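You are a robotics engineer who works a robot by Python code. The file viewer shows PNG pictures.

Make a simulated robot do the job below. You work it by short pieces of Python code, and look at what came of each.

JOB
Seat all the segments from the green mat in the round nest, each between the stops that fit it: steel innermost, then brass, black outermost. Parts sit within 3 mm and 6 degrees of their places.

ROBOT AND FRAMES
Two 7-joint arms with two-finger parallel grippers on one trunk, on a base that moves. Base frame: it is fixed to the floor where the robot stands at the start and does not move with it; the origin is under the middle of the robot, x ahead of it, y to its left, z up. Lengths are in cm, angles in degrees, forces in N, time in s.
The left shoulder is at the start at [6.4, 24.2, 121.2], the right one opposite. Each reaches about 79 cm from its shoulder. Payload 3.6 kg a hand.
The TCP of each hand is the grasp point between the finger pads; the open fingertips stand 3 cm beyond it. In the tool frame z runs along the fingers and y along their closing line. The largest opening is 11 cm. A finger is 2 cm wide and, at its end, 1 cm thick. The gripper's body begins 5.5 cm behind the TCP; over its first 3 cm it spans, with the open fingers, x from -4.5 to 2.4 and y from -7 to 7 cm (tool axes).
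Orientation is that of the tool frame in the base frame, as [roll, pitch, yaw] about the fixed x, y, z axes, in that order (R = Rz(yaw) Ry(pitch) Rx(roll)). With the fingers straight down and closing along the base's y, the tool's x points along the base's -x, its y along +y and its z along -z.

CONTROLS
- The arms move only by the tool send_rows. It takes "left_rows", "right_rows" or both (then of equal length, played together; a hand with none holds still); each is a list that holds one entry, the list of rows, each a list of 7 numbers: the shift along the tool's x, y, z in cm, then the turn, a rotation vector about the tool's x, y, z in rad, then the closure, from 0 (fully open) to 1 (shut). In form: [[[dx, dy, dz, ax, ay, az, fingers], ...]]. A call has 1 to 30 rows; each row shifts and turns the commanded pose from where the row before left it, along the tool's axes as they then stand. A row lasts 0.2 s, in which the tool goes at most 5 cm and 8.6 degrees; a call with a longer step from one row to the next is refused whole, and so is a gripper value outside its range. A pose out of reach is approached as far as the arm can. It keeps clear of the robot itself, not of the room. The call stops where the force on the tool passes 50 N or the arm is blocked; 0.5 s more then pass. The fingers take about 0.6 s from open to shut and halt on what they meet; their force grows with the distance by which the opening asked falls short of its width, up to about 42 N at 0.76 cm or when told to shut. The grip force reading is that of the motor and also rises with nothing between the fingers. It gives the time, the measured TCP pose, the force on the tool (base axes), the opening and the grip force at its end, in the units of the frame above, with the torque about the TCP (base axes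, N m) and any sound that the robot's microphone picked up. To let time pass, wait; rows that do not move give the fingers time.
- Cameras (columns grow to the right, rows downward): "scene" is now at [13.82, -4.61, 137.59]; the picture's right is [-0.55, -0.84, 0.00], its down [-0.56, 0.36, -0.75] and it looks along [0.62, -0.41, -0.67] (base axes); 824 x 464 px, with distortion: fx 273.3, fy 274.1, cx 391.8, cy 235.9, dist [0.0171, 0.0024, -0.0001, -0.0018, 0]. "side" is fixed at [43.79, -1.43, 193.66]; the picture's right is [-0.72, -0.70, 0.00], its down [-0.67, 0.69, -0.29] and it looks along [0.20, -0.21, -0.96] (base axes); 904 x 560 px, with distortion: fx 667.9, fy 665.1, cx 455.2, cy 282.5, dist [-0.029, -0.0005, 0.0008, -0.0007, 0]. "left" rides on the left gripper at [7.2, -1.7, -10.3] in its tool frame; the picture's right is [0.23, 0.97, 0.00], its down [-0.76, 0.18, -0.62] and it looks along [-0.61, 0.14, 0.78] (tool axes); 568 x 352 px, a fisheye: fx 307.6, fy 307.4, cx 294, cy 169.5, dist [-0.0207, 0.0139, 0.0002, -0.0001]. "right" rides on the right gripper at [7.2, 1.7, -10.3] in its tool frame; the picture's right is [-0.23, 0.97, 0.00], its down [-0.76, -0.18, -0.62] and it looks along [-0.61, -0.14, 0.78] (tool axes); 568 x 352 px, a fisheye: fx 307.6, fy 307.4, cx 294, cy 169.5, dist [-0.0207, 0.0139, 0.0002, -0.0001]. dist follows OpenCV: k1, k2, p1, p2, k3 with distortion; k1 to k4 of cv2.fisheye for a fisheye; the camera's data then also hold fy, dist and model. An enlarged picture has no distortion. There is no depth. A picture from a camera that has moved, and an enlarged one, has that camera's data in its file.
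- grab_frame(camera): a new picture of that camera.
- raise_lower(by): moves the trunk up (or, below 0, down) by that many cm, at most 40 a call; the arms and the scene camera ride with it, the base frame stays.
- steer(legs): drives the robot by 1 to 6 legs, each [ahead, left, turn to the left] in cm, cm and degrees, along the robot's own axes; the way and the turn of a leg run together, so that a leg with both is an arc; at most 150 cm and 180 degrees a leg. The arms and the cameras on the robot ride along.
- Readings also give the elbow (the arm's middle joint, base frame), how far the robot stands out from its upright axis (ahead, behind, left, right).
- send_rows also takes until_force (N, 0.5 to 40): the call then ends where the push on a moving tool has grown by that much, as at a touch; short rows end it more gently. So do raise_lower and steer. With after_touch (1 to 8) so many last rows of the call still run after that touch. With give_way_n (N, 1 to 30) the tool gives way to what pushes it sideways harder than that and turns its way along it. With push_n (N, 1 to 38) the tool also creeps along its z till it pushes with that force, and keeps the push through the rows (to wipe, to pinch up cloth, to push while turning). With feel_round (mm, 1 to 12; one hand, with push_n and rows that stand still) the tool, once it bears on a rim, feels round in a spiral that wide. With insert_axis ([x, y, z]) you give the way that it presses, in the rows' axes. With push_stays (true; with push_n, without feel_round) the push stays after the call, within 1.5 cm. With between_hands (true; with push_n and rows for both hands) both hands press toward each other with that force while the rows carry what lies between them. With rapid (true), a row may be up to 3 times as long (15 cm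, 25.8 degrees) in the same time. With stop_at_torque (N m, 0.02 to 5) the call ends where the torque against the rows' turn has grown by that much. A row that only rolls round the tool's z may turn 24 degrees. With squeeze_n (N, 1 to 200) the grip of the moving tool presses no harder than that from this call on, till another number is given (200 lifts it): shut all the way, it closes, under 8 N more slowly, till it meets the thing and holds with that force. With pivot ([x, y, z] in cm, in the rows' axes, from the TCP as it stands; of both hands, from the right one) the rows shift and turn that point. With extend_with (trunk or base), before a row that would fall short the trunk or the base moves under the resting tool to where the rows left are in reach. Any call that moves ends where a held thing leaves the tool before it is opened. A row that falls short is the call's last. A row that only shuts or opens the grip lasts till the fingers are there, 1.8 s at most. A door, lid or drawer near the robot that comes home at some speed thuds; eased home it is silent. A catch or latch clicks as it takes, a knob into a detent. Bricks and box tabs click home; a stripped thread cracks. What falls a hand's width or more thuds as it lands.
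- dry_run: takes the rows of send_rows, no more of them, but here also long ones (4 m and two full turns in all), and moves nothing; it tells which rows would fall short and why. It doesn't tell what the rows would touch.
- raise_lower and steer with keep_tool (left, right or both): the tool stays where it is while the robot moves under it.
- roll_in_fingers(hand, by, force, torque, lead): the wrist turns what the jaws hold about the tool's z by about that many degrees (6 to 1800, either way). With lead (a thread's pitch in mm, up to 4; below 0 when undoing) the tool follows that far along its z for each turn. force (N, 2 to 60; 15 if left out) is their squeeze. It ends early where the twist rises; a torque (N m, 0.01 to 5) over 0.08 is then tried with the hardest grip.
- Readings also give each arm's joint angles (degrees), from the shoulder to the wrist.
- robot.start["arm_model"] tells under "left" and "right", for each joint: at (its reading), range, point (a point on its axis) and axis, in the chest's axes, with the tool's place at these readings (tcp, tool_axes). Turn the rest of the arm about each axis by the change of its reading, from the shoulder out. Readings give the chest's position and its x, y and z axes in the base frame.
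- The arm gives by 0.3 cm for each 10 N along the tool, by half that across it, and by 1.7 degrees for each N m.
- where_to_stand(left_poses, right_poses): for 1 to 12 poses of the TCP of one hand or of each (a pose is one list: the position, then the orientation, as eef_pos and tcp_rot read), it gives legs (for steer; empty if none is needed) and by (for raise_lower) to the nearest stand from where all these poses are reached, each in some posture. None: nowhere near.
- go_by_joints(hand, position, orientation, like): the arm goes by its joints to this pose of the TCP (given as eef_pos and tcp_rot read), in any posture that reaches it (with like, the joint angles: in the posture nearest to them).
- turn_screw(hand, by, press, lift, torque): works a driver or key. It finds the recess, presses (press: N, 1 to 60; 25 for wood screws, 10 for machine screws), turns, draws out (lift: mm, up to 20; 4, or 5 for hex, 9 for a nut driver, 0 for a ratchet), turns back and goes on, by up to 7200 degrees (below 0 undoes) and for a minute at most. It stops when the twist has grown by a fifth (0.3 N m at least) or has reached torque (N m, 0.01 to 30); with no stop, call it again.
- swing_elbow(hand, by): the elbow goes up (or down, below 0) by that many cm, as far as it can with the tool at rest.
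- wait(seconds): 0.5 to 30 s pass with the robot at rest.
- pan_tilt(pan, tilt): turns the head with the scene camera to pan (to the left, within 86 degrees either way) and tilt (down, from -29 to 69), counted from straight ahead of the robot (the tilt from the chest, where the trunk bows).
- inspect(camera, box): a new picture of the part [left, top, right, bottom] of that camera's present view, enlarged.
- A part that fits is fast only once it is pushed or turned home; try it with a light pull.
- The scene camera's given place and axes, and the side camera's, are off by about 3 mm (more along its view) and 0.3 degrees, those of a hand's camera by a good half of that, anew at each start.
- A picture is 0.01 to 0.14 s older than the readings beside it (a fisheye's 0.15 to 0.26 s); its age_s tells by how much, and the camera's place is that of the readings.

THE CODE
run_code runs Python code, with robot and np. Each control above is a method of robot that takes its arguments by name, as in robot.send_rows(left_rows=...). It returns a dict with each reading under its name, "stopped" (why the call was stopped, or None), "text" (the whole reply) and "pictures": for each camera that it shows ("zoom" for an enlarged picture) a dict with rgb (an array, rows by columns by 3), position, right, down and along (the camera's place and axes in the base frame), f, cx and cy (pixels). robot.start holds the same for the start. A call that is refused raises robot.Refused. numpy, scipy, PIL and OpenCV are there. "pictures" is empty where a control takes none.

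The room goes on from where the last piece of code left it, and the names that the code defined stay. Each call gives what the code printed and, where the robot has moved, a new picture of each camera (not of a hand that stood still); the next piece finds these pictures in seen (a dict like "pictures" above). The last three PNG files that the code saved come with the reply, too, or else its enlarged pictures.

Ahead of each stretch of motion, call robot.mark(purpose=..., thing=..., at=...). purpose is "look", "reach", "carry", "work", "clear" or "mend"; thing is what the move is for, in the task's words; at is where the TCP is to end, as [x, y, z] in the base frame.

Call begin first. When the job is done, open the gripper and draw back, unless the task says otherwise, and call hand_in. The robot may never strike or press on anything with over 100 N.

Request:
begin()

```text
The code runs in /workdir/runs/start0.
time: 0.0
left_eef_pos: [49.95, -0.7, 116.33]
left_tcp_rot: [180.0, -0.1, 180.0]
left_contact_force: [0.0, -0.2, -0.6]
left_torque: [-0.01, 0.0, 0.02]
left_opening: 11.03
left_finger_force: 0.1
left_joint angles: [114.1, 5.7, -88.2, 71.9, 147.1, -121.9, 109.6]
left_elbow: [36.58, 24.4, 130.49]
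right_eef_pos: [27.84, -30.31, 119.22]
right_tcp_rot: [179.9, 0.0, -179.9]
right_contact_force: [-0.3, 0.3, -0.3]
right_torque: [0.04, -0.03, 0.03]
right_opening: 10.99
right_finger_force: 0.1
right_joint angles: [19.6, 129.9, 12.1, 136.0, 163.9, -94.2, 69.4]
right_elbow: [4.69, -47.59, 141.97]
trunk travel left (down, up): [-32.8, 43.6]
robot x, y, heading: [0.07, -0.15, -0.1]
stands out: [55.4, 28.2, 30.7, 55.5]
chest position: [4.55, -0.06, 121.36]
chest axes: [[0.9922, 0.0, -0.1243], [0.0, 1.0, 0.0002], [0.1243, -0.0002, 0.9922]]
head pan, tilt: [-33.2, 41.7]
at 0 s; pictures: scene, right, left, side
```

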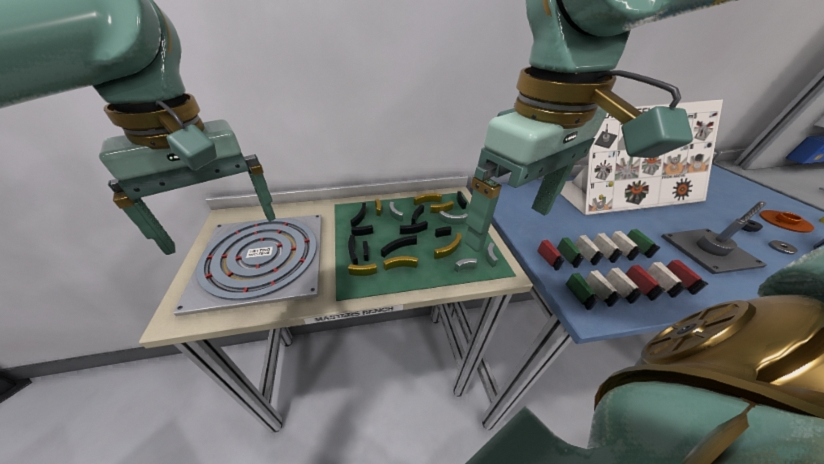

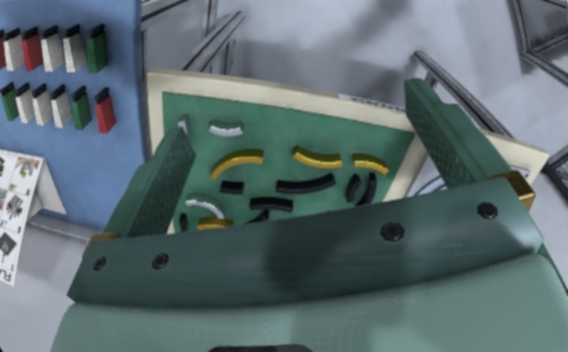

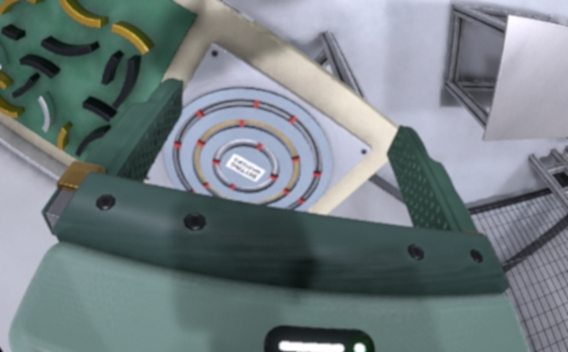

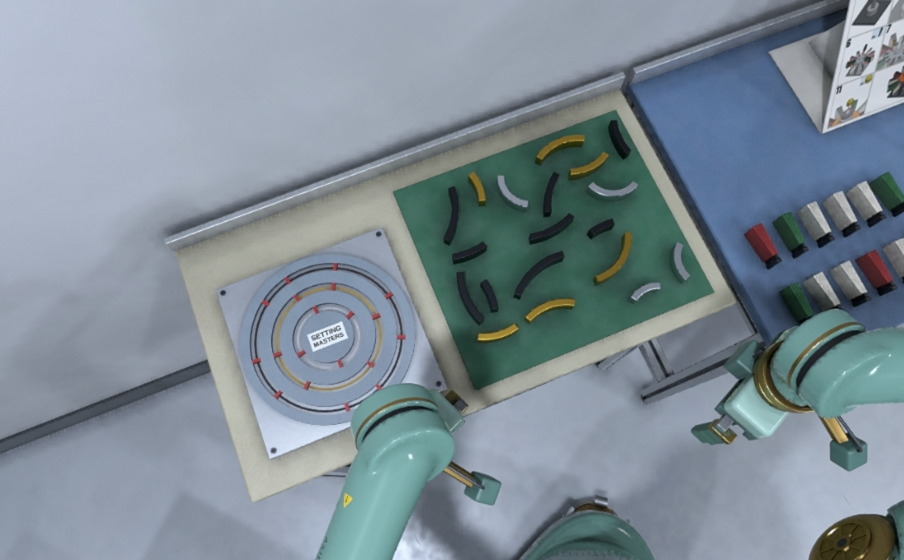

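```python
import json, os
print(os.getcwd())
st = robot.start
print({k:(v if k not in ('pictures','arm_model','text') else '...') for k,v in st.items()})
print(st['arm_model'])
for c,p in st['pictures'].items():
    print(c, {k:(v if k!='rgb' else v.shape) for k,v in p.items()})
r1 = robot.inspect(camera='side', box=[220,220,450,450])
r2 = robot.inspect(camera='side', box=[420,100,720,360])
for r in (r1,r2):
    p=r['pictures']['zoom']; print({k:(v if k!='rgb' else v.shape) for k,v in p.items()})
```

```text
/workdir/runs/start0
{'stopped': None, 'text': '...', 'time': 0.0, 'left_eef_pos': [49.95, -0.7, 116.33], 'left_tcp_rot': [180.0, -0.1, 180.0], 'left_contact_force': [0.0, -0.2, -0.6], 'left_torque': [-0.01, 0.0, 0.02], 'left_opening': 11.03, 'left_finger_force': 0.1, 'left_joint angles': [114.1, 5.7, -88.2, 71.9, 147.1, -121.9, 109.6], 'left_elbow': [36.58, 24.4, 130.49], 'right_eef_pos': [27.84, -30.31, 119.22], 'right_tcp_rot': [179.9, 0.0, -179.9], 'right_contact_force': [-0.3, 0.3, -0.3], 'right_torque': [0.04, -0.03, 0.03], 'right_opening': 10.99, 'right_finger_force': 0.1, 'right_joint angles': [19.6, 129.9, 12.1, 136.0, 163.9, -94.2, 69.4], 'right_elbow': [4.69, -47.59, 141.97], 'trunk travel left (down, up)': [-32.8, 43.6], 'robot x, y, heading': [0.07, -0.15, -0.1], 'stands out': [55.4, 28.2, 30.7, 55.5], 'chest position': [4.55, -0.06, 121.36], 'chest axes': [[0.9922, 0.0, -0.1243], [0.0, 1.0, 0.0002], [0.1243, -0.0002, 0.9922]], 'head pan, tilt': [-33.2, 41.7], 'pictures': '...', 'arm_model': '...'}
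{'left': {'at': [114.09, 5.73, -88.21, 71.92, 147.13, -121.93, 109.64], 'range': [[-66.0, 170.0], [-23.0, 147.0], [-147.0, 147.0], [2.0, 144.0], [-164.0, 164.0], [-164.0, 164.0], [-172.0, 172.0]], 'point': [[1.94, 17.39, 0.02], [1.94, 24.19, 0.02], [10.44, 25.12, 3.82], [30.51, 24.41, 12.9], [36.24, 17.15, 15.74], [43.21, -0.75, 19.5], [43.9, -0.75, 14.04]], 'axis': [[0.0, -1.0, 0.0002], [-0.4085, 0.0002, 0.9128], [-0.9082, -0.0999, -0.4064], [0.4112, -0.0313, -0.911], [-0.3562, 0.9144, -0.1922], [-0.8715, 0.2905, 0.395], [-0.1241, 0.0001, 0.9923]], 'slides': [False, False, False, False, False, False, False], 'tcp': [45.57, -0.76, 0.65], 'tool_axes': [[-0.9923, -0.0008, -0.1241], [-0.0008, 1.0, -0.0002], [0.1241, -0.0001, -0.9923]]}, 'right': {'at': [19.57, 129.87, 12.14, 136.04, 163.86, -94.19, 69.35], 'range': [[-66.0, 170.0], [-23.0, 147.0], [-147.0, 147.0], [2.0, 144.0], [-164.0, 164.0], [-164.0, 164.0], [-172.0, 172.0]], 'point': [[1.94, -17.35, 0.02], [1.94, -24.15, 0.02], [-0.07, -31.33, 5.68], [-2.24, -47.7, 20.27], [6.12, -43.02, 21.56], [20.94, -30.37, 19.57], [21.62, -30.36, 14.11]], 'axis': [[0.0, -1.0, 0.0002], [-0.9421, 0.0, -0.3353], [-0.215, -0.7674, 0.6041], [-0.4497, 0.6268, 0.6363], [0.7565, 0.6461, -0.1018], [0.8668, -0.3031, -0.3961], [0.124, 0.001, -0.9923]], 'slides': [False, False, False, False, False, False, False], 'tcp': [23.29, -30.35, 0.72], 'tool_axes': [[-0.9923, -0.0022, -0.124], [-0.0023, 1.0, 0.0007], [0.124, 0.001, -0.9923]]}}
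scene {'position': array([ 13.82,  -4.61, 137.59]), 'right': array([-5.470e-01, -8.371e-01,  1.000e-04]), 'down': array([-0.5574,  0.3641, -0.7462]), 'along': array([ 0.6246, -0.4082, -0.6658]), 'f': 273.3, 'cx': 391.8, 'cy': 235.9, 'fy': 274.1, 'dist': array([ 0.0171,  0.0024, -0.0001, -0.0018,  0.    ]), 'model': 'radial', 'age_s': 0.038, 'rgb': (464, 824, 3)}
right {'position': array([ 20.51, -28.71, 129.34]), 'right': array([0.2254, 0.9742, 0.002 ]), 'down': array([ 0.7623, -0.1776,  0.6225]), 'along': array([ 0.6068, -0.1388, -0.7826]), 'f': 307.6, 'cx': 294.0, 'cy': 169.5, 'fy': 307.4, 'dist': array([-0.0207,  0.0139,  0.0002, -0.0001]), 'model': 'fisheye', 'age_s': 0.219, 'rgb': (352, 568, 3)}
left {'position': array([ 42.63,  -2.51, 126.66]), 'right': array([-2.272e-01,  9.739e-01,  6.000e-04]), 'down': array([0.762 , 0.1773, 0.6228]), 'along': array([ 0.6064,  0.1418, -0.7824]), 'f': 307.6, 'cx': 294.0, 'cy': 169.5, 'fy': 307.4, 'dist': array([-0.0207,  0.0139,  0.0002, -0.0001]), 'model': 'fisheye', 'age_s': 0.186, 'rgb': (352, 568, 3)}
side {'position': array([ 43.79,  -1.43, 193.66]), 'right': array([-0.7184, -0.6956,  0.    ]), 'down': array([-0.6667,  0.6885, -0.2856]), 'along': array([ 0.1987, -0.2052, -0.9584]), 'f': 667.9, 'cx': 455.2, 'cy': 282.5, 'fy': 665.1, 'dist': array([-0.029 , -0.0005,  0.0008, -0.0007,  0.    ]), 'model': 'radial', 'age_s': 0.11, 'rgb': (560, 904, 3)}
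{'position': array([ 43.79,  -1.43, 193.66]), 'right': array([-0.7184, -0.6956,  0.    ]), 'down': array([-0.6667,  0.6885, -0.2856]), 'along': array([ 0.1987, -0.2052, -0.9584]), 'f': 1625.0, 'cx': 745.5, 'cy': 153.2, 'age_s': 0.11, 'rgb': (564, 904, 3)}
{'position': array([ 43.79,  -1.43, 193.66]), 'right': array([-0.7184, -0.6956,  0.    ]), 'down': array([-0.6667,  0.6885, -0.2856]), 'along': array([ 0.1987, -0.2052, -0.9584]), 'f': 1432.9, 'cx': 203.2, 'cy': 396.4, 'age_s': 0.11, 'rgb': (564, 904, 3)}
at 0 s; pictures: 002_zoom.png, 003_zoom.png
```

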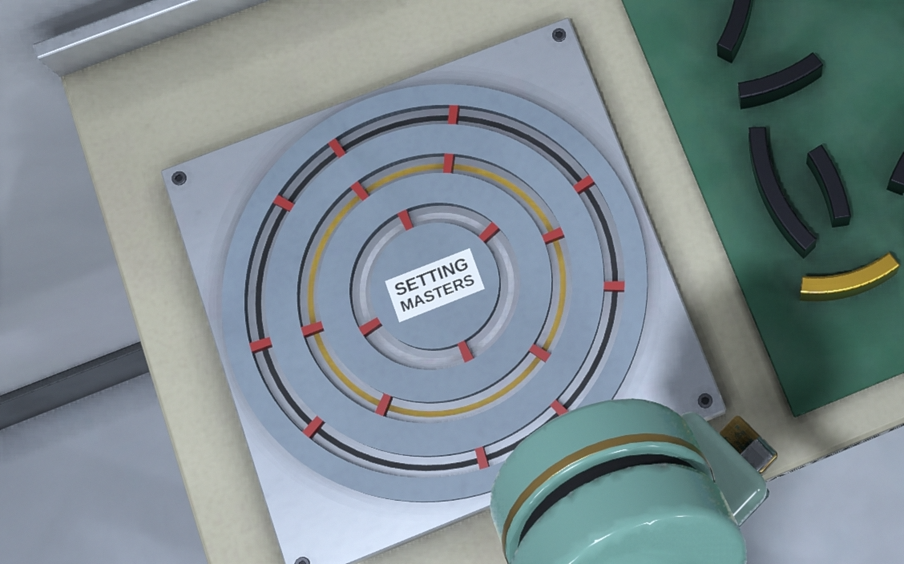

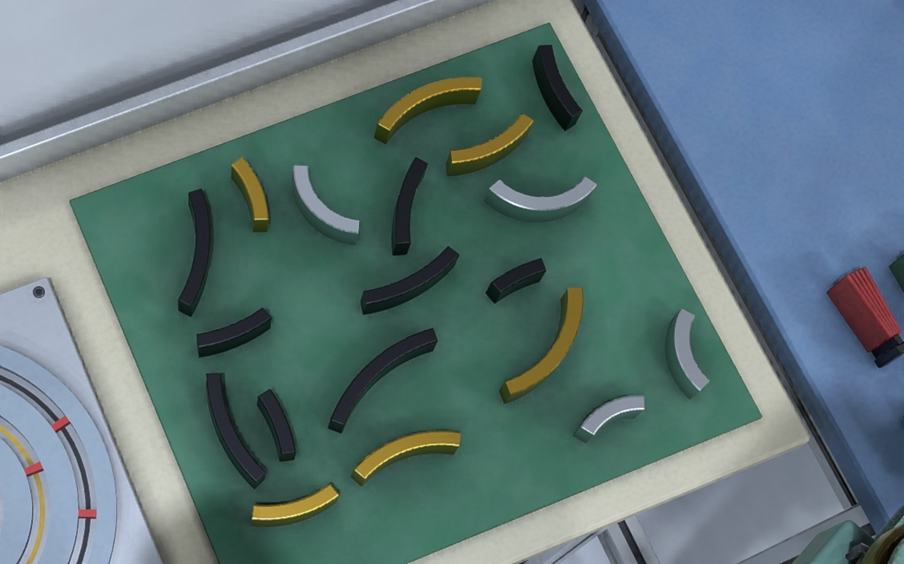

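```python
import cv2
from PIL import Image
Z={}
def zoom(name,cam,box):
    r=robot.inspect(camera=cam,box=box); Z[name]=r['pictures']['zoom']; 
    p=Z[name]; print(name,p['rgb'].shape,p['f'],p['cx'],p['cy']); return p
def save(name,img): Image.fromarray(img).save(name+'.png')
zoom('sc_nest','scene',[170,205,330,320])
zoom('sc_mat','scene',[325,180,525,310])
zoom('sd_nest','side',[235,245,425,430])
for k in ['sc_nest','sc_mat','sd_nest']: save(k,Z[k]['rgb'])
```

```text
sc_nest (460, 824, 3) 1099.0 974.4 123.7
sc_mat (460, 824, 3) 970.2 294.0 197.8
sd_nest (564, 904, 3) 2021.5 832.0 114.3
at 0 s; pictures: sc_nest.png, sc_mat.png, sd_nest.png
```

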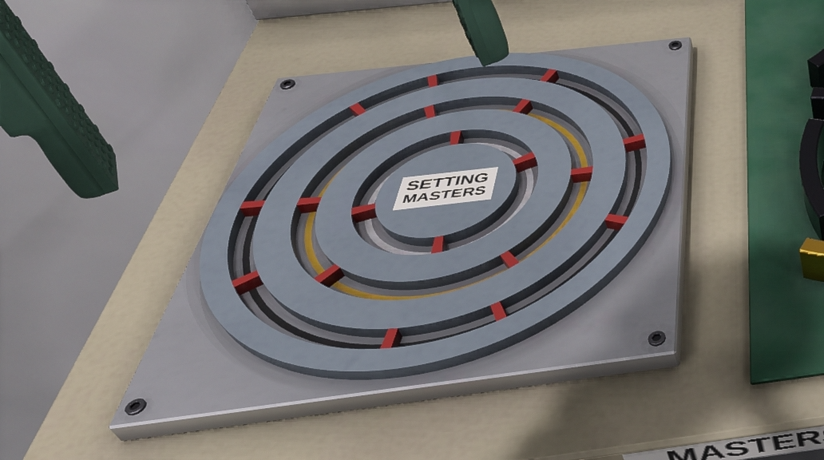

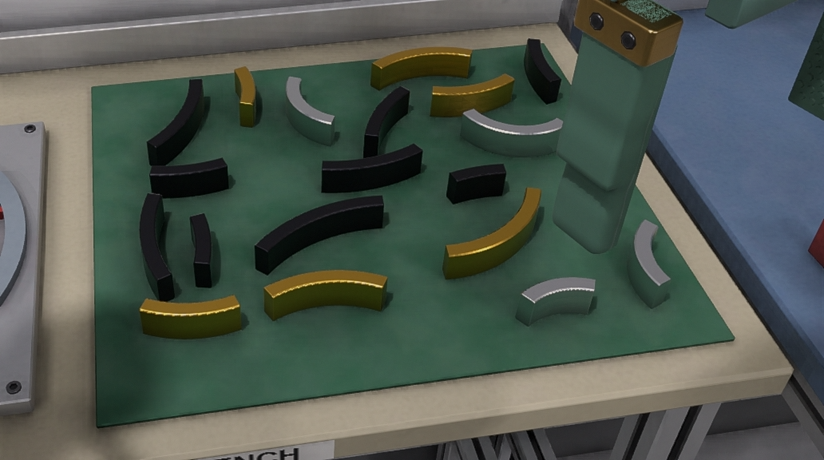

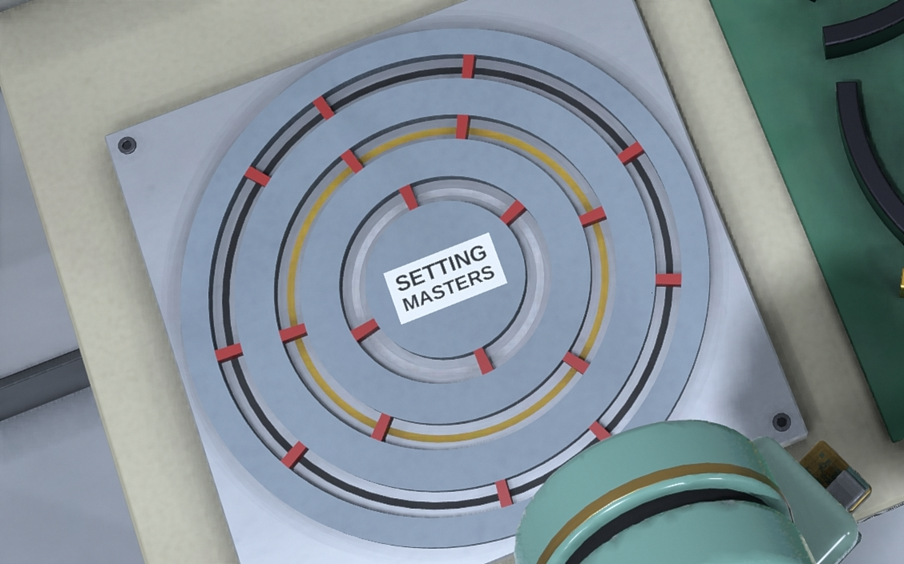

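```python
def ray(p,uv):
    uv=np.atleast_2d(np.array(uv,float))
    fy=p.get('fy',p['f'])
    if 'dist' in p and p.get('dist') is not None:
        K=np.array([[p['f'],0,p['cx']],[0,fy,p['cy']],[0,0,1]])
        if p['model']=='fisheye':
            n=cv2.fisheye.undistortPoints(uv.reshape(-1,1,2),K,np.array(p['dist'],float)).reshape(-1,2)
        else:
            n=cv2.undistortPoints(uv.reshape(-1,1,2),K,np.array(p['dist'],float)).reshape(-1,2)
    else:
        n=np.stack([(uv[:,0]-p['cx'])/p['f'],(uv[:,1]-p['cy'])/fy],1)
    d=n[:,:1]*np.array(p['right'])+n[:,1:]*np.array(p['down'])+np.array(p['along'])
    return d/np.linalg.norm(d,axis=1,keepdims=True)
def proj(p,X):
    X=np.atleast_2d(np.array(X,float))-np.array(p['position'])
    c=np.stack([X@np.array(p['right']),X@np.array(p['down']),X@np.array(p['along'])],1)
    fy=p.get('fy',p['f'])
    x=c[:,0]/c[:,2]; y=c[:,1]/c[:,2]
    if p.get('dist') is not None:
        k=p['dist']
        if p['model']=='fisheye':
            r=np.hypot(x,y); th=np.arctan2(np.hypot(c[:,0],c[:,1]),c[:,2]); td=th*(1+k[0]*th**2+k[1]*th**4+k[2]*th**6+k[3]*th**8)
            rr=np.maximum(np.hypot(c[:,0],c[:,1]),1e-9); x=c[:,0]/rr*td; y=c[:,1]/rr*td
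        else:
            r2=x*x+y*y; s=1+k[0]*r2+k[1]*r2**2+k[4]*r2**3
            x,y=x*s+2*k[2]*x*y+k[3]*(r2+2*x*x), y*s+k[2]*(r2+2*y*y)+2*k[3]*x*y
    return np.stack([p['f']*x+p['cx'],fy*y+p['cy']],1)
def onz(p,uv,z):
    d=ray(p,uv); o=np.array(p['position']); t=(z-o[2])/d[:,2]; return o+d*t[:,None]
def tri(obs):
    A=np.zeros((3,3));b=np.zeros(3)
    for p,uv in obs:
        d=ray(p,uv)[0]; M=np.eye(3)-np.outer(d,d); A+=M; b+=M@np.array(p['position'])
    X=np.linalg.solve(A,b)
    res=[np.linalg.norm(np.cross(ray(p,uv)[0],X-np.array(p['position']))) for p,uv in obs]
    return X,res
Z['sd_n0']=r1['pictures']['zoom']; Z['sd_mat']=r2['pictures']['zoom']
pairs={'screwA':((287.5,83.5),(178.5,178)),'screwB':((675,45),(559,35)),'screwC':((657,338),(705,401)),
'lblTL':((401.5,180),(385,279.5)),'lblTR':((497.5,167),(468.5,248.5)),'lblBR':((492.5,197),(484,291)),'lblBL':((392.5,210),(399.5,322))}
for k,(a,b) in pairs.items():
    X,res=tri([(Z['sc_nest'],a),(Z['sd_n0'],b)]); print(k,X.round(2),np.round(res,2))
pairs={'matTL':((91.5,87),(70,201)),'matBR':((734,338),(762,416))}
for k,(a,b) in pairs.items():
    X,res=tri([(Z['sc_mat'],a),(Z['sd_mat'],b)]); print(k,X.round(2),np.round(res,2))
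```

```text
screwA [92.67  3.71 86.56] [0.2 0.2]
screwB [ 81.36 -21.58  86.74] [0.15 0.15]
screwC [ 56.05 -10.43  86.75] [0.16 0.16]
lblTL [77.1  -1.2  87.03] [0.05 0.05]
lblTR [74.55 -6.65 87.31] [0.17 0.17]
lblBR [71.63 -5.49 87.57] [0.3 0.3]
lblBL [ 7.419e+01 -4.000e-02  8.733e+01] [0.16 0.16]
matTL [ 85.65 -29.1   85.61] [0.13 0.13]
matBR [ 33.63 -53.78  85.84] [0.02 0.02]
at 0 s; pictures: none, as the robot has not moved
```

```python
def tiles(cam,x0,y0,x1,y1,w,h,ov=10):
    out=[]
    xs=np.linspace(x0,x1-w,int(np.ceil((x1-x0-ov)/(w-ov)))); ys=np.linspace(y0,y1-h,int(np.ceil((y1-y0-ov)/(h-ov))))
    for y in ys:
        for x in xs:
            out.append(robot.inspect(camera=cam,box=[int(x),int(y),int(x)+w,int(y)+h])['pictures']['zoom'])
    return out
T_side=tiles('side',210,100,730,465,150,93)
print(len(T_side),[round(t['f']) for t in T_side])
def ortho(ts,cx,cy,z,wx,wy,res,ang=0):
    # image: up = direction ang (deg from +x), right = ang-90
    a=np.radians(ang); up=np.array([np.cos(a),np.sin(a)]); rt=np.array([np.sin(a),-np.cos(a)])
    W=int(wx/res);H=int(wy/res)
    jj,ii=np.meshgrid(np.arange(W),np.arange(H))
    P=np.array([cx,cy])+((jj-W/2)*res)[...,None]*rt+((H/2-ii)*res)[...,None]*up
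    X=np.concatenate([P,np.full((H,W,1),z)],2).reshape(-1,3)
    out=np.zeros((H,W,3),np.float32); best=np.zeros((H,W),np.float32)
    for t in ts:
        uv=proj(t,X).reshape(H,W,2).astype(np.float32); h,w=t['rgb'].shape[:2]
        m=np.minimum(np.minimum(uv[...,0],w-1-uv[...,0]),np.minimum(uv[...,1],h-1-uv[...,1]))
        front=((X-np.array(t['position']))@np.array(t['along'])).reshape(H,W)>0
        m=np.where(front,m,-1)
        sel=m>best
        if not sel.any(): continue
        im=cv2.remap(t['rgb'],uv[...,0],uv[...,1],cv2.INTER_CUBIC)
        out[sel]=im[sel]; best[sel]=m[sel]
    info=dict(c=np.array([cx,cy]),up=up,rt=rt,W=W,H=H,res=res,z=z)
    return out.astype(np.uint8),info
def o2w(info,uv):
    uv=np.atleast_2d(np.array(uv,float))
    return info['c']+((uv[:,0]-info['W']/2)*info['res'])[:,None]*info['rt']+((info['H']/2-uv[:,1])*info['res'])[:,None]*info['up']
def w2o(info,P):
    P=np.atleast_2d(np.array(P,float))[:,:2]-info['c']
    return np.stack([P@info['rt']/info['res']+info['W']/2, info['H']/2-P@info['up']/info['res']],1)
im,inf=ortho(T_side,74.4,-3.4,87.4,34,34,0.03,-24); save('o_nest',im)
im2,inf2=ortho(T_side,59.6,-41.4,87.4,48,40,0.04,-24); save('o_mat',im2)
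```

```text
20 [3986, 4011, 4000, 3968, 3998, 4018, 4014, 3979, 4003, 4022, 4018, 3985, 4000, 4020, 4016, 3981, 3996, 4016, 4009, 3974]
at 0 s; pictures: o_nest.png, o_mat.png
```

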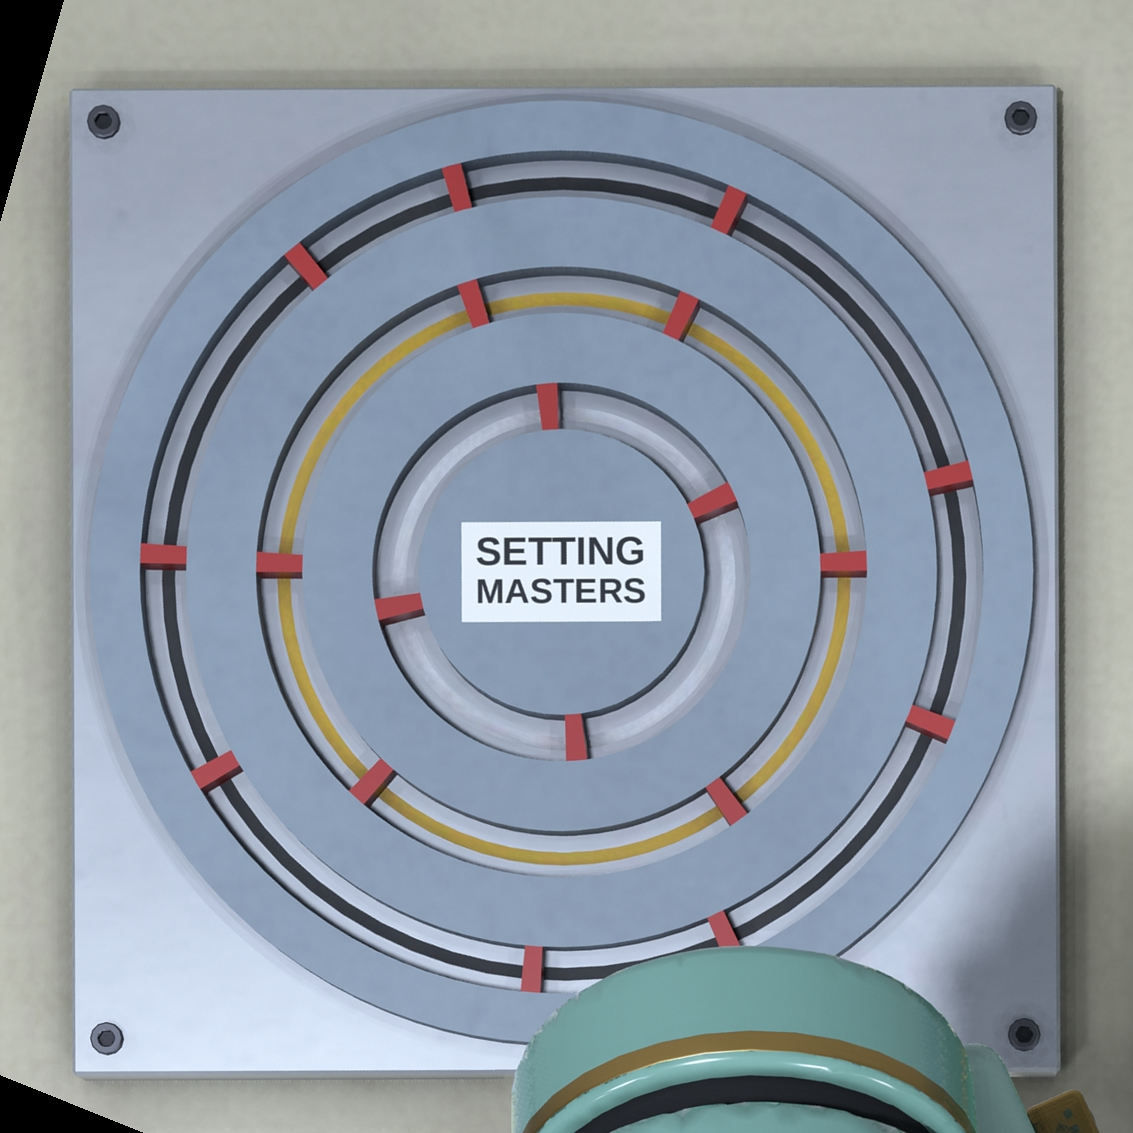

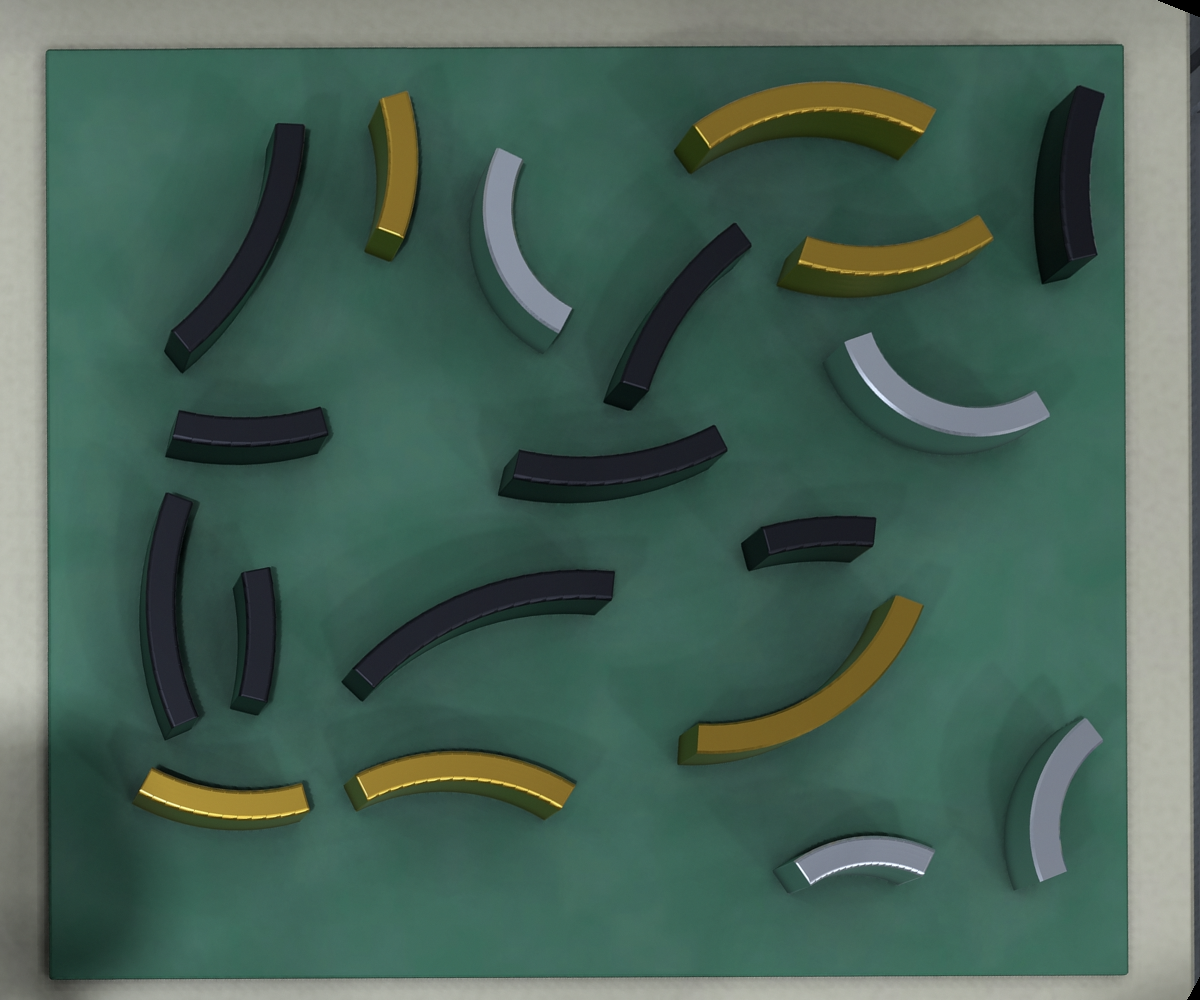

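```python
T_scene=tiles('scene',165,180,525,320,137,77)
print(len(T_scene),[round(t['f']) for t in T_scene])
ims,infs=ortho(T_scene,74.4,-3.4,87.4,34,34,0.03,-24); save('o_nest_sc',ims)
ims2,infs2=ortho(T_scene,59.6,-41.4,88.2,48,40,0.04,-24); save('o_mat_sc',ims2)
```

```text
6 [1643, 1636, 1638, 1643, 1638, 1640]
at 0 s; pictures: o_nest_sc.png, o_mat_sc.png
```

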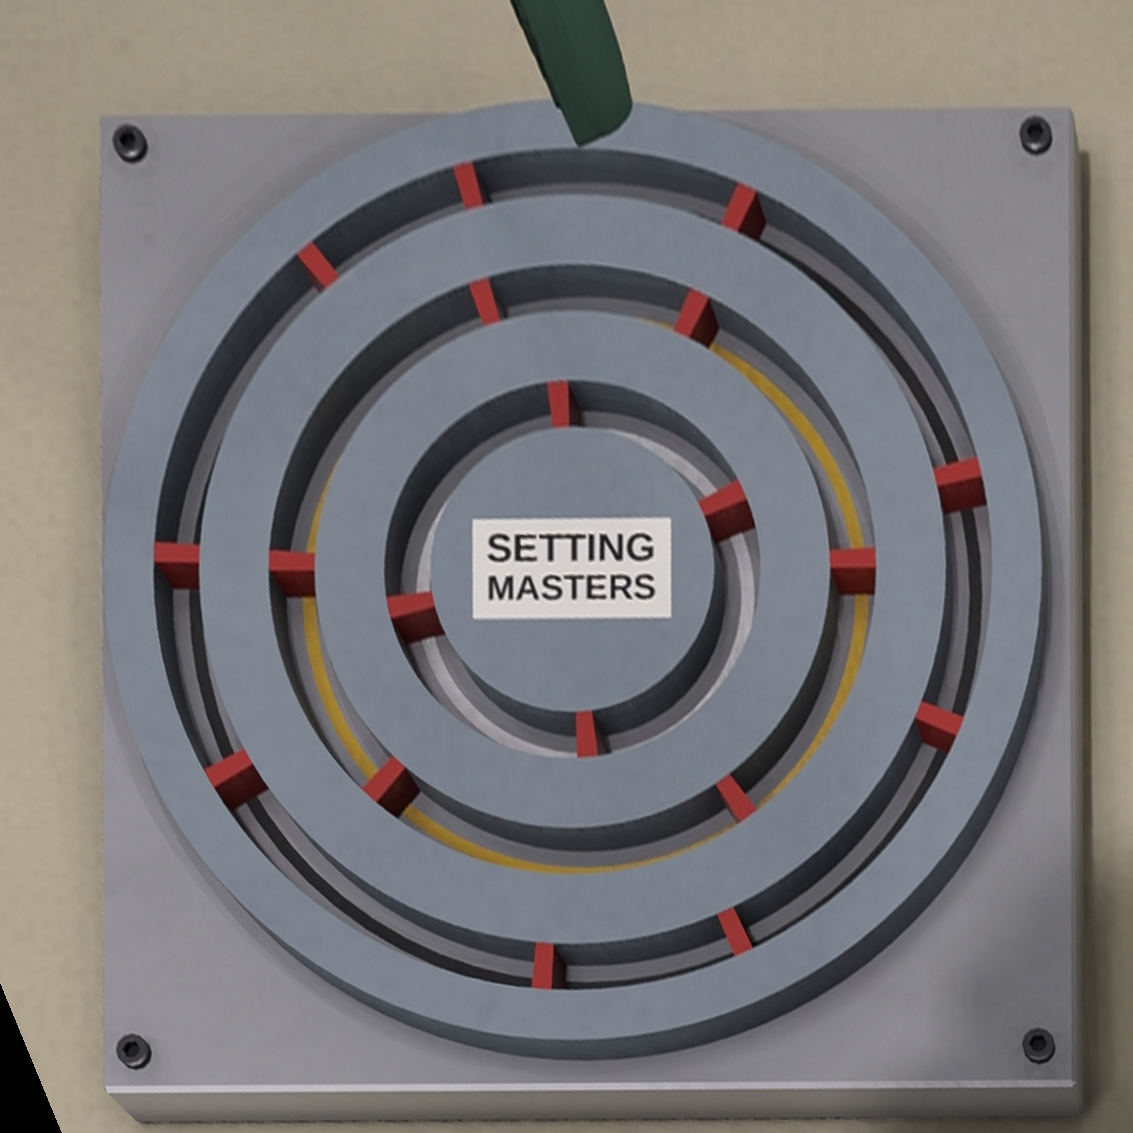

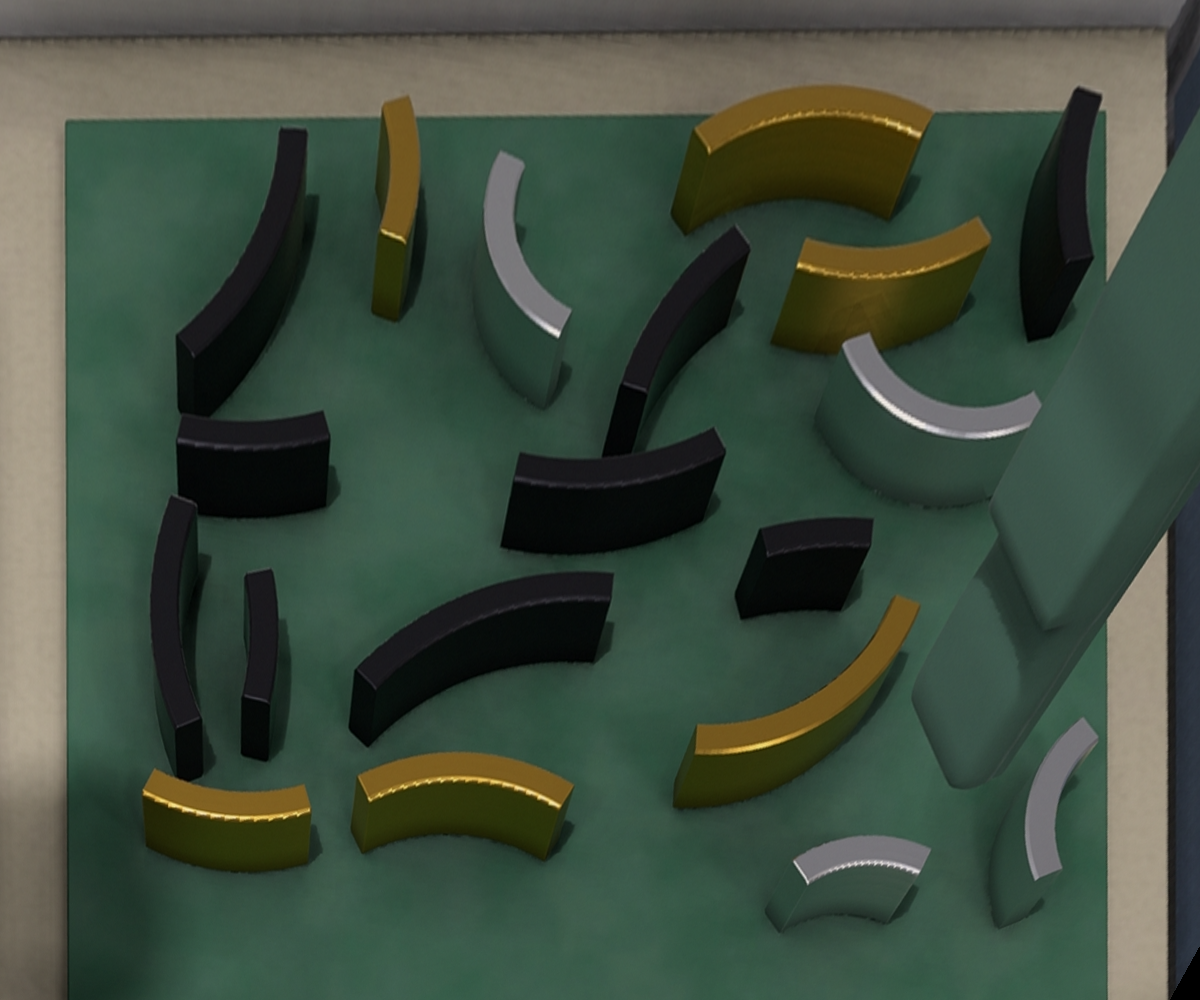

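```python
from scipy.optimize import least_squares
from scipy.ndimage import map_coordinates, gaussian_filter, label
def edge_pts(img,P,N,half,step=0.25,sig=1.0,sign=0):
    # P,N in px; returns offset along N of the strongest colour gradient & strength
    g=np.stack([gaussian_filter(img[...,c].astype(float),sig) for c in range(3)],-1)
    s=np.arange(-half,half+1e-6,step)
    Q=P[:,None,:]+s[None,:,None]*N[:,None,:]
    v=np.stack([map_coordinates(g[...,c],[Q[...,1],Q[...,0]],order=1,mode='nearest') for c in range(3)],-1)
    d=np.gradient(v,step,axis=1)
    m=np.linalg.norm(d,axis=2) if sign==0 else np.maximum(sign*d.sum(2),0)/1.73
    k=np.clip(m.argmax(1),1,len(s)-2); i=np.arange(len(P))
    a,b,c=m[i,k-1],m[i,k],m[i,k+1]; den=a-2*b+c
    off=np.where(den<-1e-9,0.5*(a-c)/np.minimum(den,-1e-9),0)
    return s[k]+np.clip(off,-1,1)*step,b
def fit_nest(img,info,c0,radii,half=4):
    c=np.array(c0,float); radii=np.array(radii,float)
    th=np.radians(np.arange(0,360,1.0)); U=np.stack([np.cos(th),np.sin(th)],1)
    for it in range(3):
        data=[]
        for j,r in enumerate(radii):
            Pw=c+r*U; P=w2o(info,Pw); N=w2o(info,Pw+U*info['res'])-P
            off,s=edge_pts(img,P,N,half)
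            ok=s>2
            data.append((j,Pw[ok]+U[ok]*(off[ok]*info['res'])[:,None]))
        def f(x): return np.concatenate([np.linalg.norm(Q-x[:2],axis=1)-x[2+j] for j,Q in data])
        sol=least_squares(f,np.r_[c,radii],loss='cauchy',f_scale=0.015); c=sol.x[:2]; radii=sol.x[2:]
    return c,radii,np.median(np.abs(sol.fun))
c0=o2w(inf,(561,571))[0]
cS,rS,e=fit_nest(im,inf,c0,[4.27,5.63,7.75,9.13,11.25,12.62,14.15]); print(cS,rS.round(3),e)
cC,rC,e=fit_nest(ims,infs,o2w(infs,(572,568))[0],[4.27,5.63,7.75,9.13,11.25,12.62,14.15]); print(cC,rC.round(3),e)
def stops(img,info,c,Rm):
    out={}
    for R in Rm:
        th=np.radians(np.arange(0,360,0.05)); U=np.stack([np.cos(th),np.sin(th)],1)
        prof=[]
        for dr in np.linspace(-0.3,0.3,5):
            P=w2o(info,c+(R+dr)*U)
            v=np.stack([map_coordinates(img[...,k].astype(float),[P[:,1],P[:,0]],order=1) for k in range(3)],-1); prof.append(v)
        v=np.mean(prof,0); red=(v[:,0]-v[:,1]>55)&(v[:,0]>135)
        sh=np.argmin(red); lab,n=label(np.roll(red,-sh)); L=[]
        for i in range(1,n+1):
            idx=np.where(lab==i)[0]+sh
            if len(idx)*0.05*np.pi/180*R>0.25: L.append(((idx.mean()*0.05)%360,len(idx)*0.05*np.pi/180*R))
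        out[R]=sorted(L)
    return out
for img,info,c in((im,inf,cS),(ims,infs,cC)):
    o=stops(img,info,c,[4.95,8.44,11.93])
    for R,L in o.items():
        a=np.array([l[0] for l in L]); print(R,a.round(2),np.round([l[1] for l in L],2),'gaps',(np.diff(np.r_[a,a[0]+360])).round(2))
```

```text
[74.33041941 -3.18928445] [ 4.282  5.674  7.771  9.158 11.258 12.644 14.143] 0.007285828380819925
[74.27751781 -3.52212003] [ 4.265  5.646  7.744  9.124 11.222 12.596 14.098] 0.01797861592458805
4.95 [ 77.62 160.62 271.25 340.5 ] [0.54 0.53 0.55 0.54] gaps [ 83.   110.62  69.25  97.12]
8.44 [ 64.1  113.75 191.62 248.1  311.15 354.12] [0.55 0.54 0.55 0.57 0.55 0.55] gaps [49.65 77.88 56.48 63.05 42.97 69.98]
11.93 [ 15.88  63.42  95.65 151.78 180.23 223.92 260.03 311.3  351.22] [0.54 0.54 0.55 0.54 0.52 0.56 0.56 0.53 0.54] gaps [47.55 32.22 56.12 28.45 43.7  36.1  51.27 39.93 24.65]
4.95 [ 77.98 160.62 271.3  340.52] [0.48 0.49 0.51 0.49] gaps [ 82.65 110.68  69.23  97.45]
8.44 [ 64.38 113.9  191.55 248.35 311.18 354.1 ] [0.5  0.54 0.51 0.55 0.49 0.51] gaps [49.53 77.65 56.8  62.82 42.93 70.27]
11.93 [ 15.9   63.68  96.   151.8  180.1  223.88 260.2  311.35 351.18] [0.51 0.5  0.51 0.51 0.51 0.52 0.51 0.49 0.48] gaps [47.78 32.32 55.8  28.3  43.77 36.32 51.15 39.82 24.72]
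at 0 s; pictures: none, as the robot has not moved
```

```python
raw={'K1':((290,124),(181,336),(258,243)),'K2':((177,425),(325,421),(250,431)),'K3':((180,497),(183,722),(163,610)),
'K4':((256,570),(254,697),(261,633)),'K5':((366,677),(614,585),(480,601)),'K6':((516,464),(721,437),(620,467)),
'K7':((744,234),(635,385),(677,301)),'K8':((766,540),(875,531),(820,531)),'K9':((1090,90),(1084,258),(1076,173)),
'B1':((395,95),(391,232),(403,163)),'B2':((701,135),(929,121),(813,95)),'B3':((803,250),(986,226),(897,258)),
'B4':((909,600),(697,738),(826,703)),'B5':((362,788),(569,794),(466,764)),'B6':((150,779),(307,796),(227,803)),
'S1':((510,153),(565,321),(503,248)),'S2':((858,338),(1043,403),(933,417)),'S3':((803,872),(929,861),(865,850)),'S4':((1094,728),(1053,876),(1048,795))}
RR={'S':5.0,'B':8.5,'K':12.0}
ZN=87.0; ZT=87.85
def relift(info,uv,z):
    P=o2w(info,uv); o=np.array(st['pictures']['side']['position'])
    return o[:2]+(P-o[:2])*(o[2]-z)/(o[2]-info['z'])
SEG={}
for k,(a,b,m) in raw.items():
    A,B,M=relift(inf2,[a,b,m],ZT); R=RR[k[0]]; ch=np.linalg.norm(A-B); mid=(A+B)/2
    n=np.array([-(B-A)[1],(B-A)[0]])/ch
    if n@(M-mid)<0: n=-n
    half=np.arcsin(ch/2/R); c=mid-n*R*np.cos(half)
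    SEG[k]=dict(R=R,m=c+n*R,phi=np.arctan2(n[1],n[0]),half=half)
def contour(s,w,n=30,trim=0.12):
    R=s['R']; u=np.array([np.cos(s['phi']),np.sin(s['phi'])]); c=s['m']-R*u
    t=s['phi']+np.linspace(-1,1,n)*(s['half']-trim/R); U=np.stack([np.cos(t),np.sin(t)],1)
    P=[c+(R+w/2)*U,c+(R-w/2)*U]; N=[U,-U]
    for sg in(-1,1):
        t=s['phi']+sg*s['half']; u=np.array([np.cos(t),np.sin(t)]); v=sg*np.array([-u[1],u[0]])
        r=np.linspace(R-w/2+trim,R+w/2-trim,8); P.append(c+r[:,None]*u); N.append(np.tile(v,(8,1)))
    return np.concatenate(P),np.concatenate(N)
imT,infT=ortho(T_side,59.75,-41.3,ZT,48,40,0.03,-24)
def fit_seg(img,info,s,w=1.15,half=4,freeR=False):
    s=dict(s)
    for it in range(4):
        P,N=contour(s,w); Pp=w2o(info,P); Np=w2o(info,P+N*info['res'])-Pp
        off,mag=edge_pts(img,Pp,Np,half if it<2 else 3); Q=P+N*(off*info['res'])[:,None]
        def f(x):
            t=dict(R=x[5] if freeR else s['R'],m=x[:2],phi=x[2],half=x[3]); P2,N2=contour(t,x[4]); return ((Q-P2)*N2).sum(1)
        sol=least_squares(f,np.r_[s['m'],s['phi'],s['half'],w,s['R']],loss='soft_l1',f_scale=0.02)
        x=sol.x; s.update(m=x[:2],phi=x[2],half=x[3]); w=x[4]
        if freeR: s['R']=x[5]
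    s['w']=w; s['err']=np.sqrt(np.mean(sol.fun**2)); return s
vis=imT.copy()
for k in SEG:
    sf=fit_seg(imT,infT,SEG[k],freeR=True)
    s=fit_seg(imT,infT,SEG[k]); SEG[k]=s
    print(k,s['m'].round(2),'phi %.1f span %.2f len %.2f w %.3f err %.3f  Rfree %.2f'%(np.degrees(s['phi']),np.degrees(2*s['half']),2*s['half']*s['R'],s['w'],s['err'],sf['R']))
    for q in w2o(infT,contour(s,s['w'])[0]): cv2.circle(vis,(int(round(q[0])),int(round(q[1]))),1,(255,0,0),-1)
    q=w2o(infT,s['m'])[0]; cv2.putText(vis,k,(int(q[0])+20,int(q[1])-20),0,0.9,(255,255,255),2)
save('fit',vis)
```

```text
K1 [ 74.4  -32.95] phi -140.5 span 47.69 len 9.99 w 1.180 err 0.032  Rfree 12.09
K2 [ 67.7 -29.7] phi 157.7 span 29.54 len 6.19 w 1.097 err 0.019  Rfree 12.16
K3 [ 62.73 -23.45] phi 67.5 span 44.50 len 9.32 w 1.036 err 0.036  Rfree 12.19
K4 [ 60.15 -26.76] phi -115.1 span 24.79 len 5.19 w 1.083 err 0.026  Rfree 11.88
K5 [ 57.81 -35.12] phi -3.6 span 52.53 len 11.00 w 1.144 err 0.022  Rfree 11.81
K6 [ 60.38 -42.5 ] phi 163.2 span 40.21 len 8.42 w 1.117 err 0.020  Rfree 12.03
K7 [ 65.54 -47.25] phi 30.2 span 36.25 len 7.59 w 1.191 err 0.007  Rfree 12.04
K8 [ 54.87 -48.73] phi -19.4 span 20.95 len 4.39 w 1.115 err 0.014  Rfree 11.47
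K9 [ 63.79 -63.84] phi 63.0 span 32.18 len 6.74 w 1.138 err 0.025  Rfree 11.81
B1 [ 74.96 -39.51] phi -115.0 span 37.77 len 5.60 w 1.166 err 0.031  Rfree 8.83
B2 [ 70.79 -55.53] phi -20.3 span 64.79 len 9.61 w 1.148 err 0.015  Rfree 8.51
B3 [ 63.52 -55.94] phi 163.4 span 51.37 len 7.62 w 1.122 err 0.019  Rfree 8.47
B4 [ 48.44 -46.16] phi -170.7 span 72.92 len 10.82 w 1.186 err 0.022  Rfree 8.58
B5 [ 52.07 -32.06] phi -26.5 span 58.04 len 8.61 w 1.124 err 0.021  Rfree 8.57
B6 [ 54.61 -22.62] phi 149.4 span 44.03 len 6.53 w 1.097 err 0.035  Rfree 9.19
S1 [ 70.28 -41.78] phi 84.4 span 89.37 len 7.80 w 1.144 err 0.009  Rfree 5.07
S2 [ 57.23 -54.77] phi 136.4 span 103.37 len 9.02 w 1.157 err 0.012  Rfree 5.01
S3 [ 42.52 -45.17] phi -19.5 span 61.09 len 5.33 w 1.144 err 0.010  Rfree 5.00
S4 [ 41.52 -52.77] phi 50.4 span 75.22 len 6.56 w 1.192 err 0.012  Rfree 5.06
at 0 s; pictures: fit.png
```

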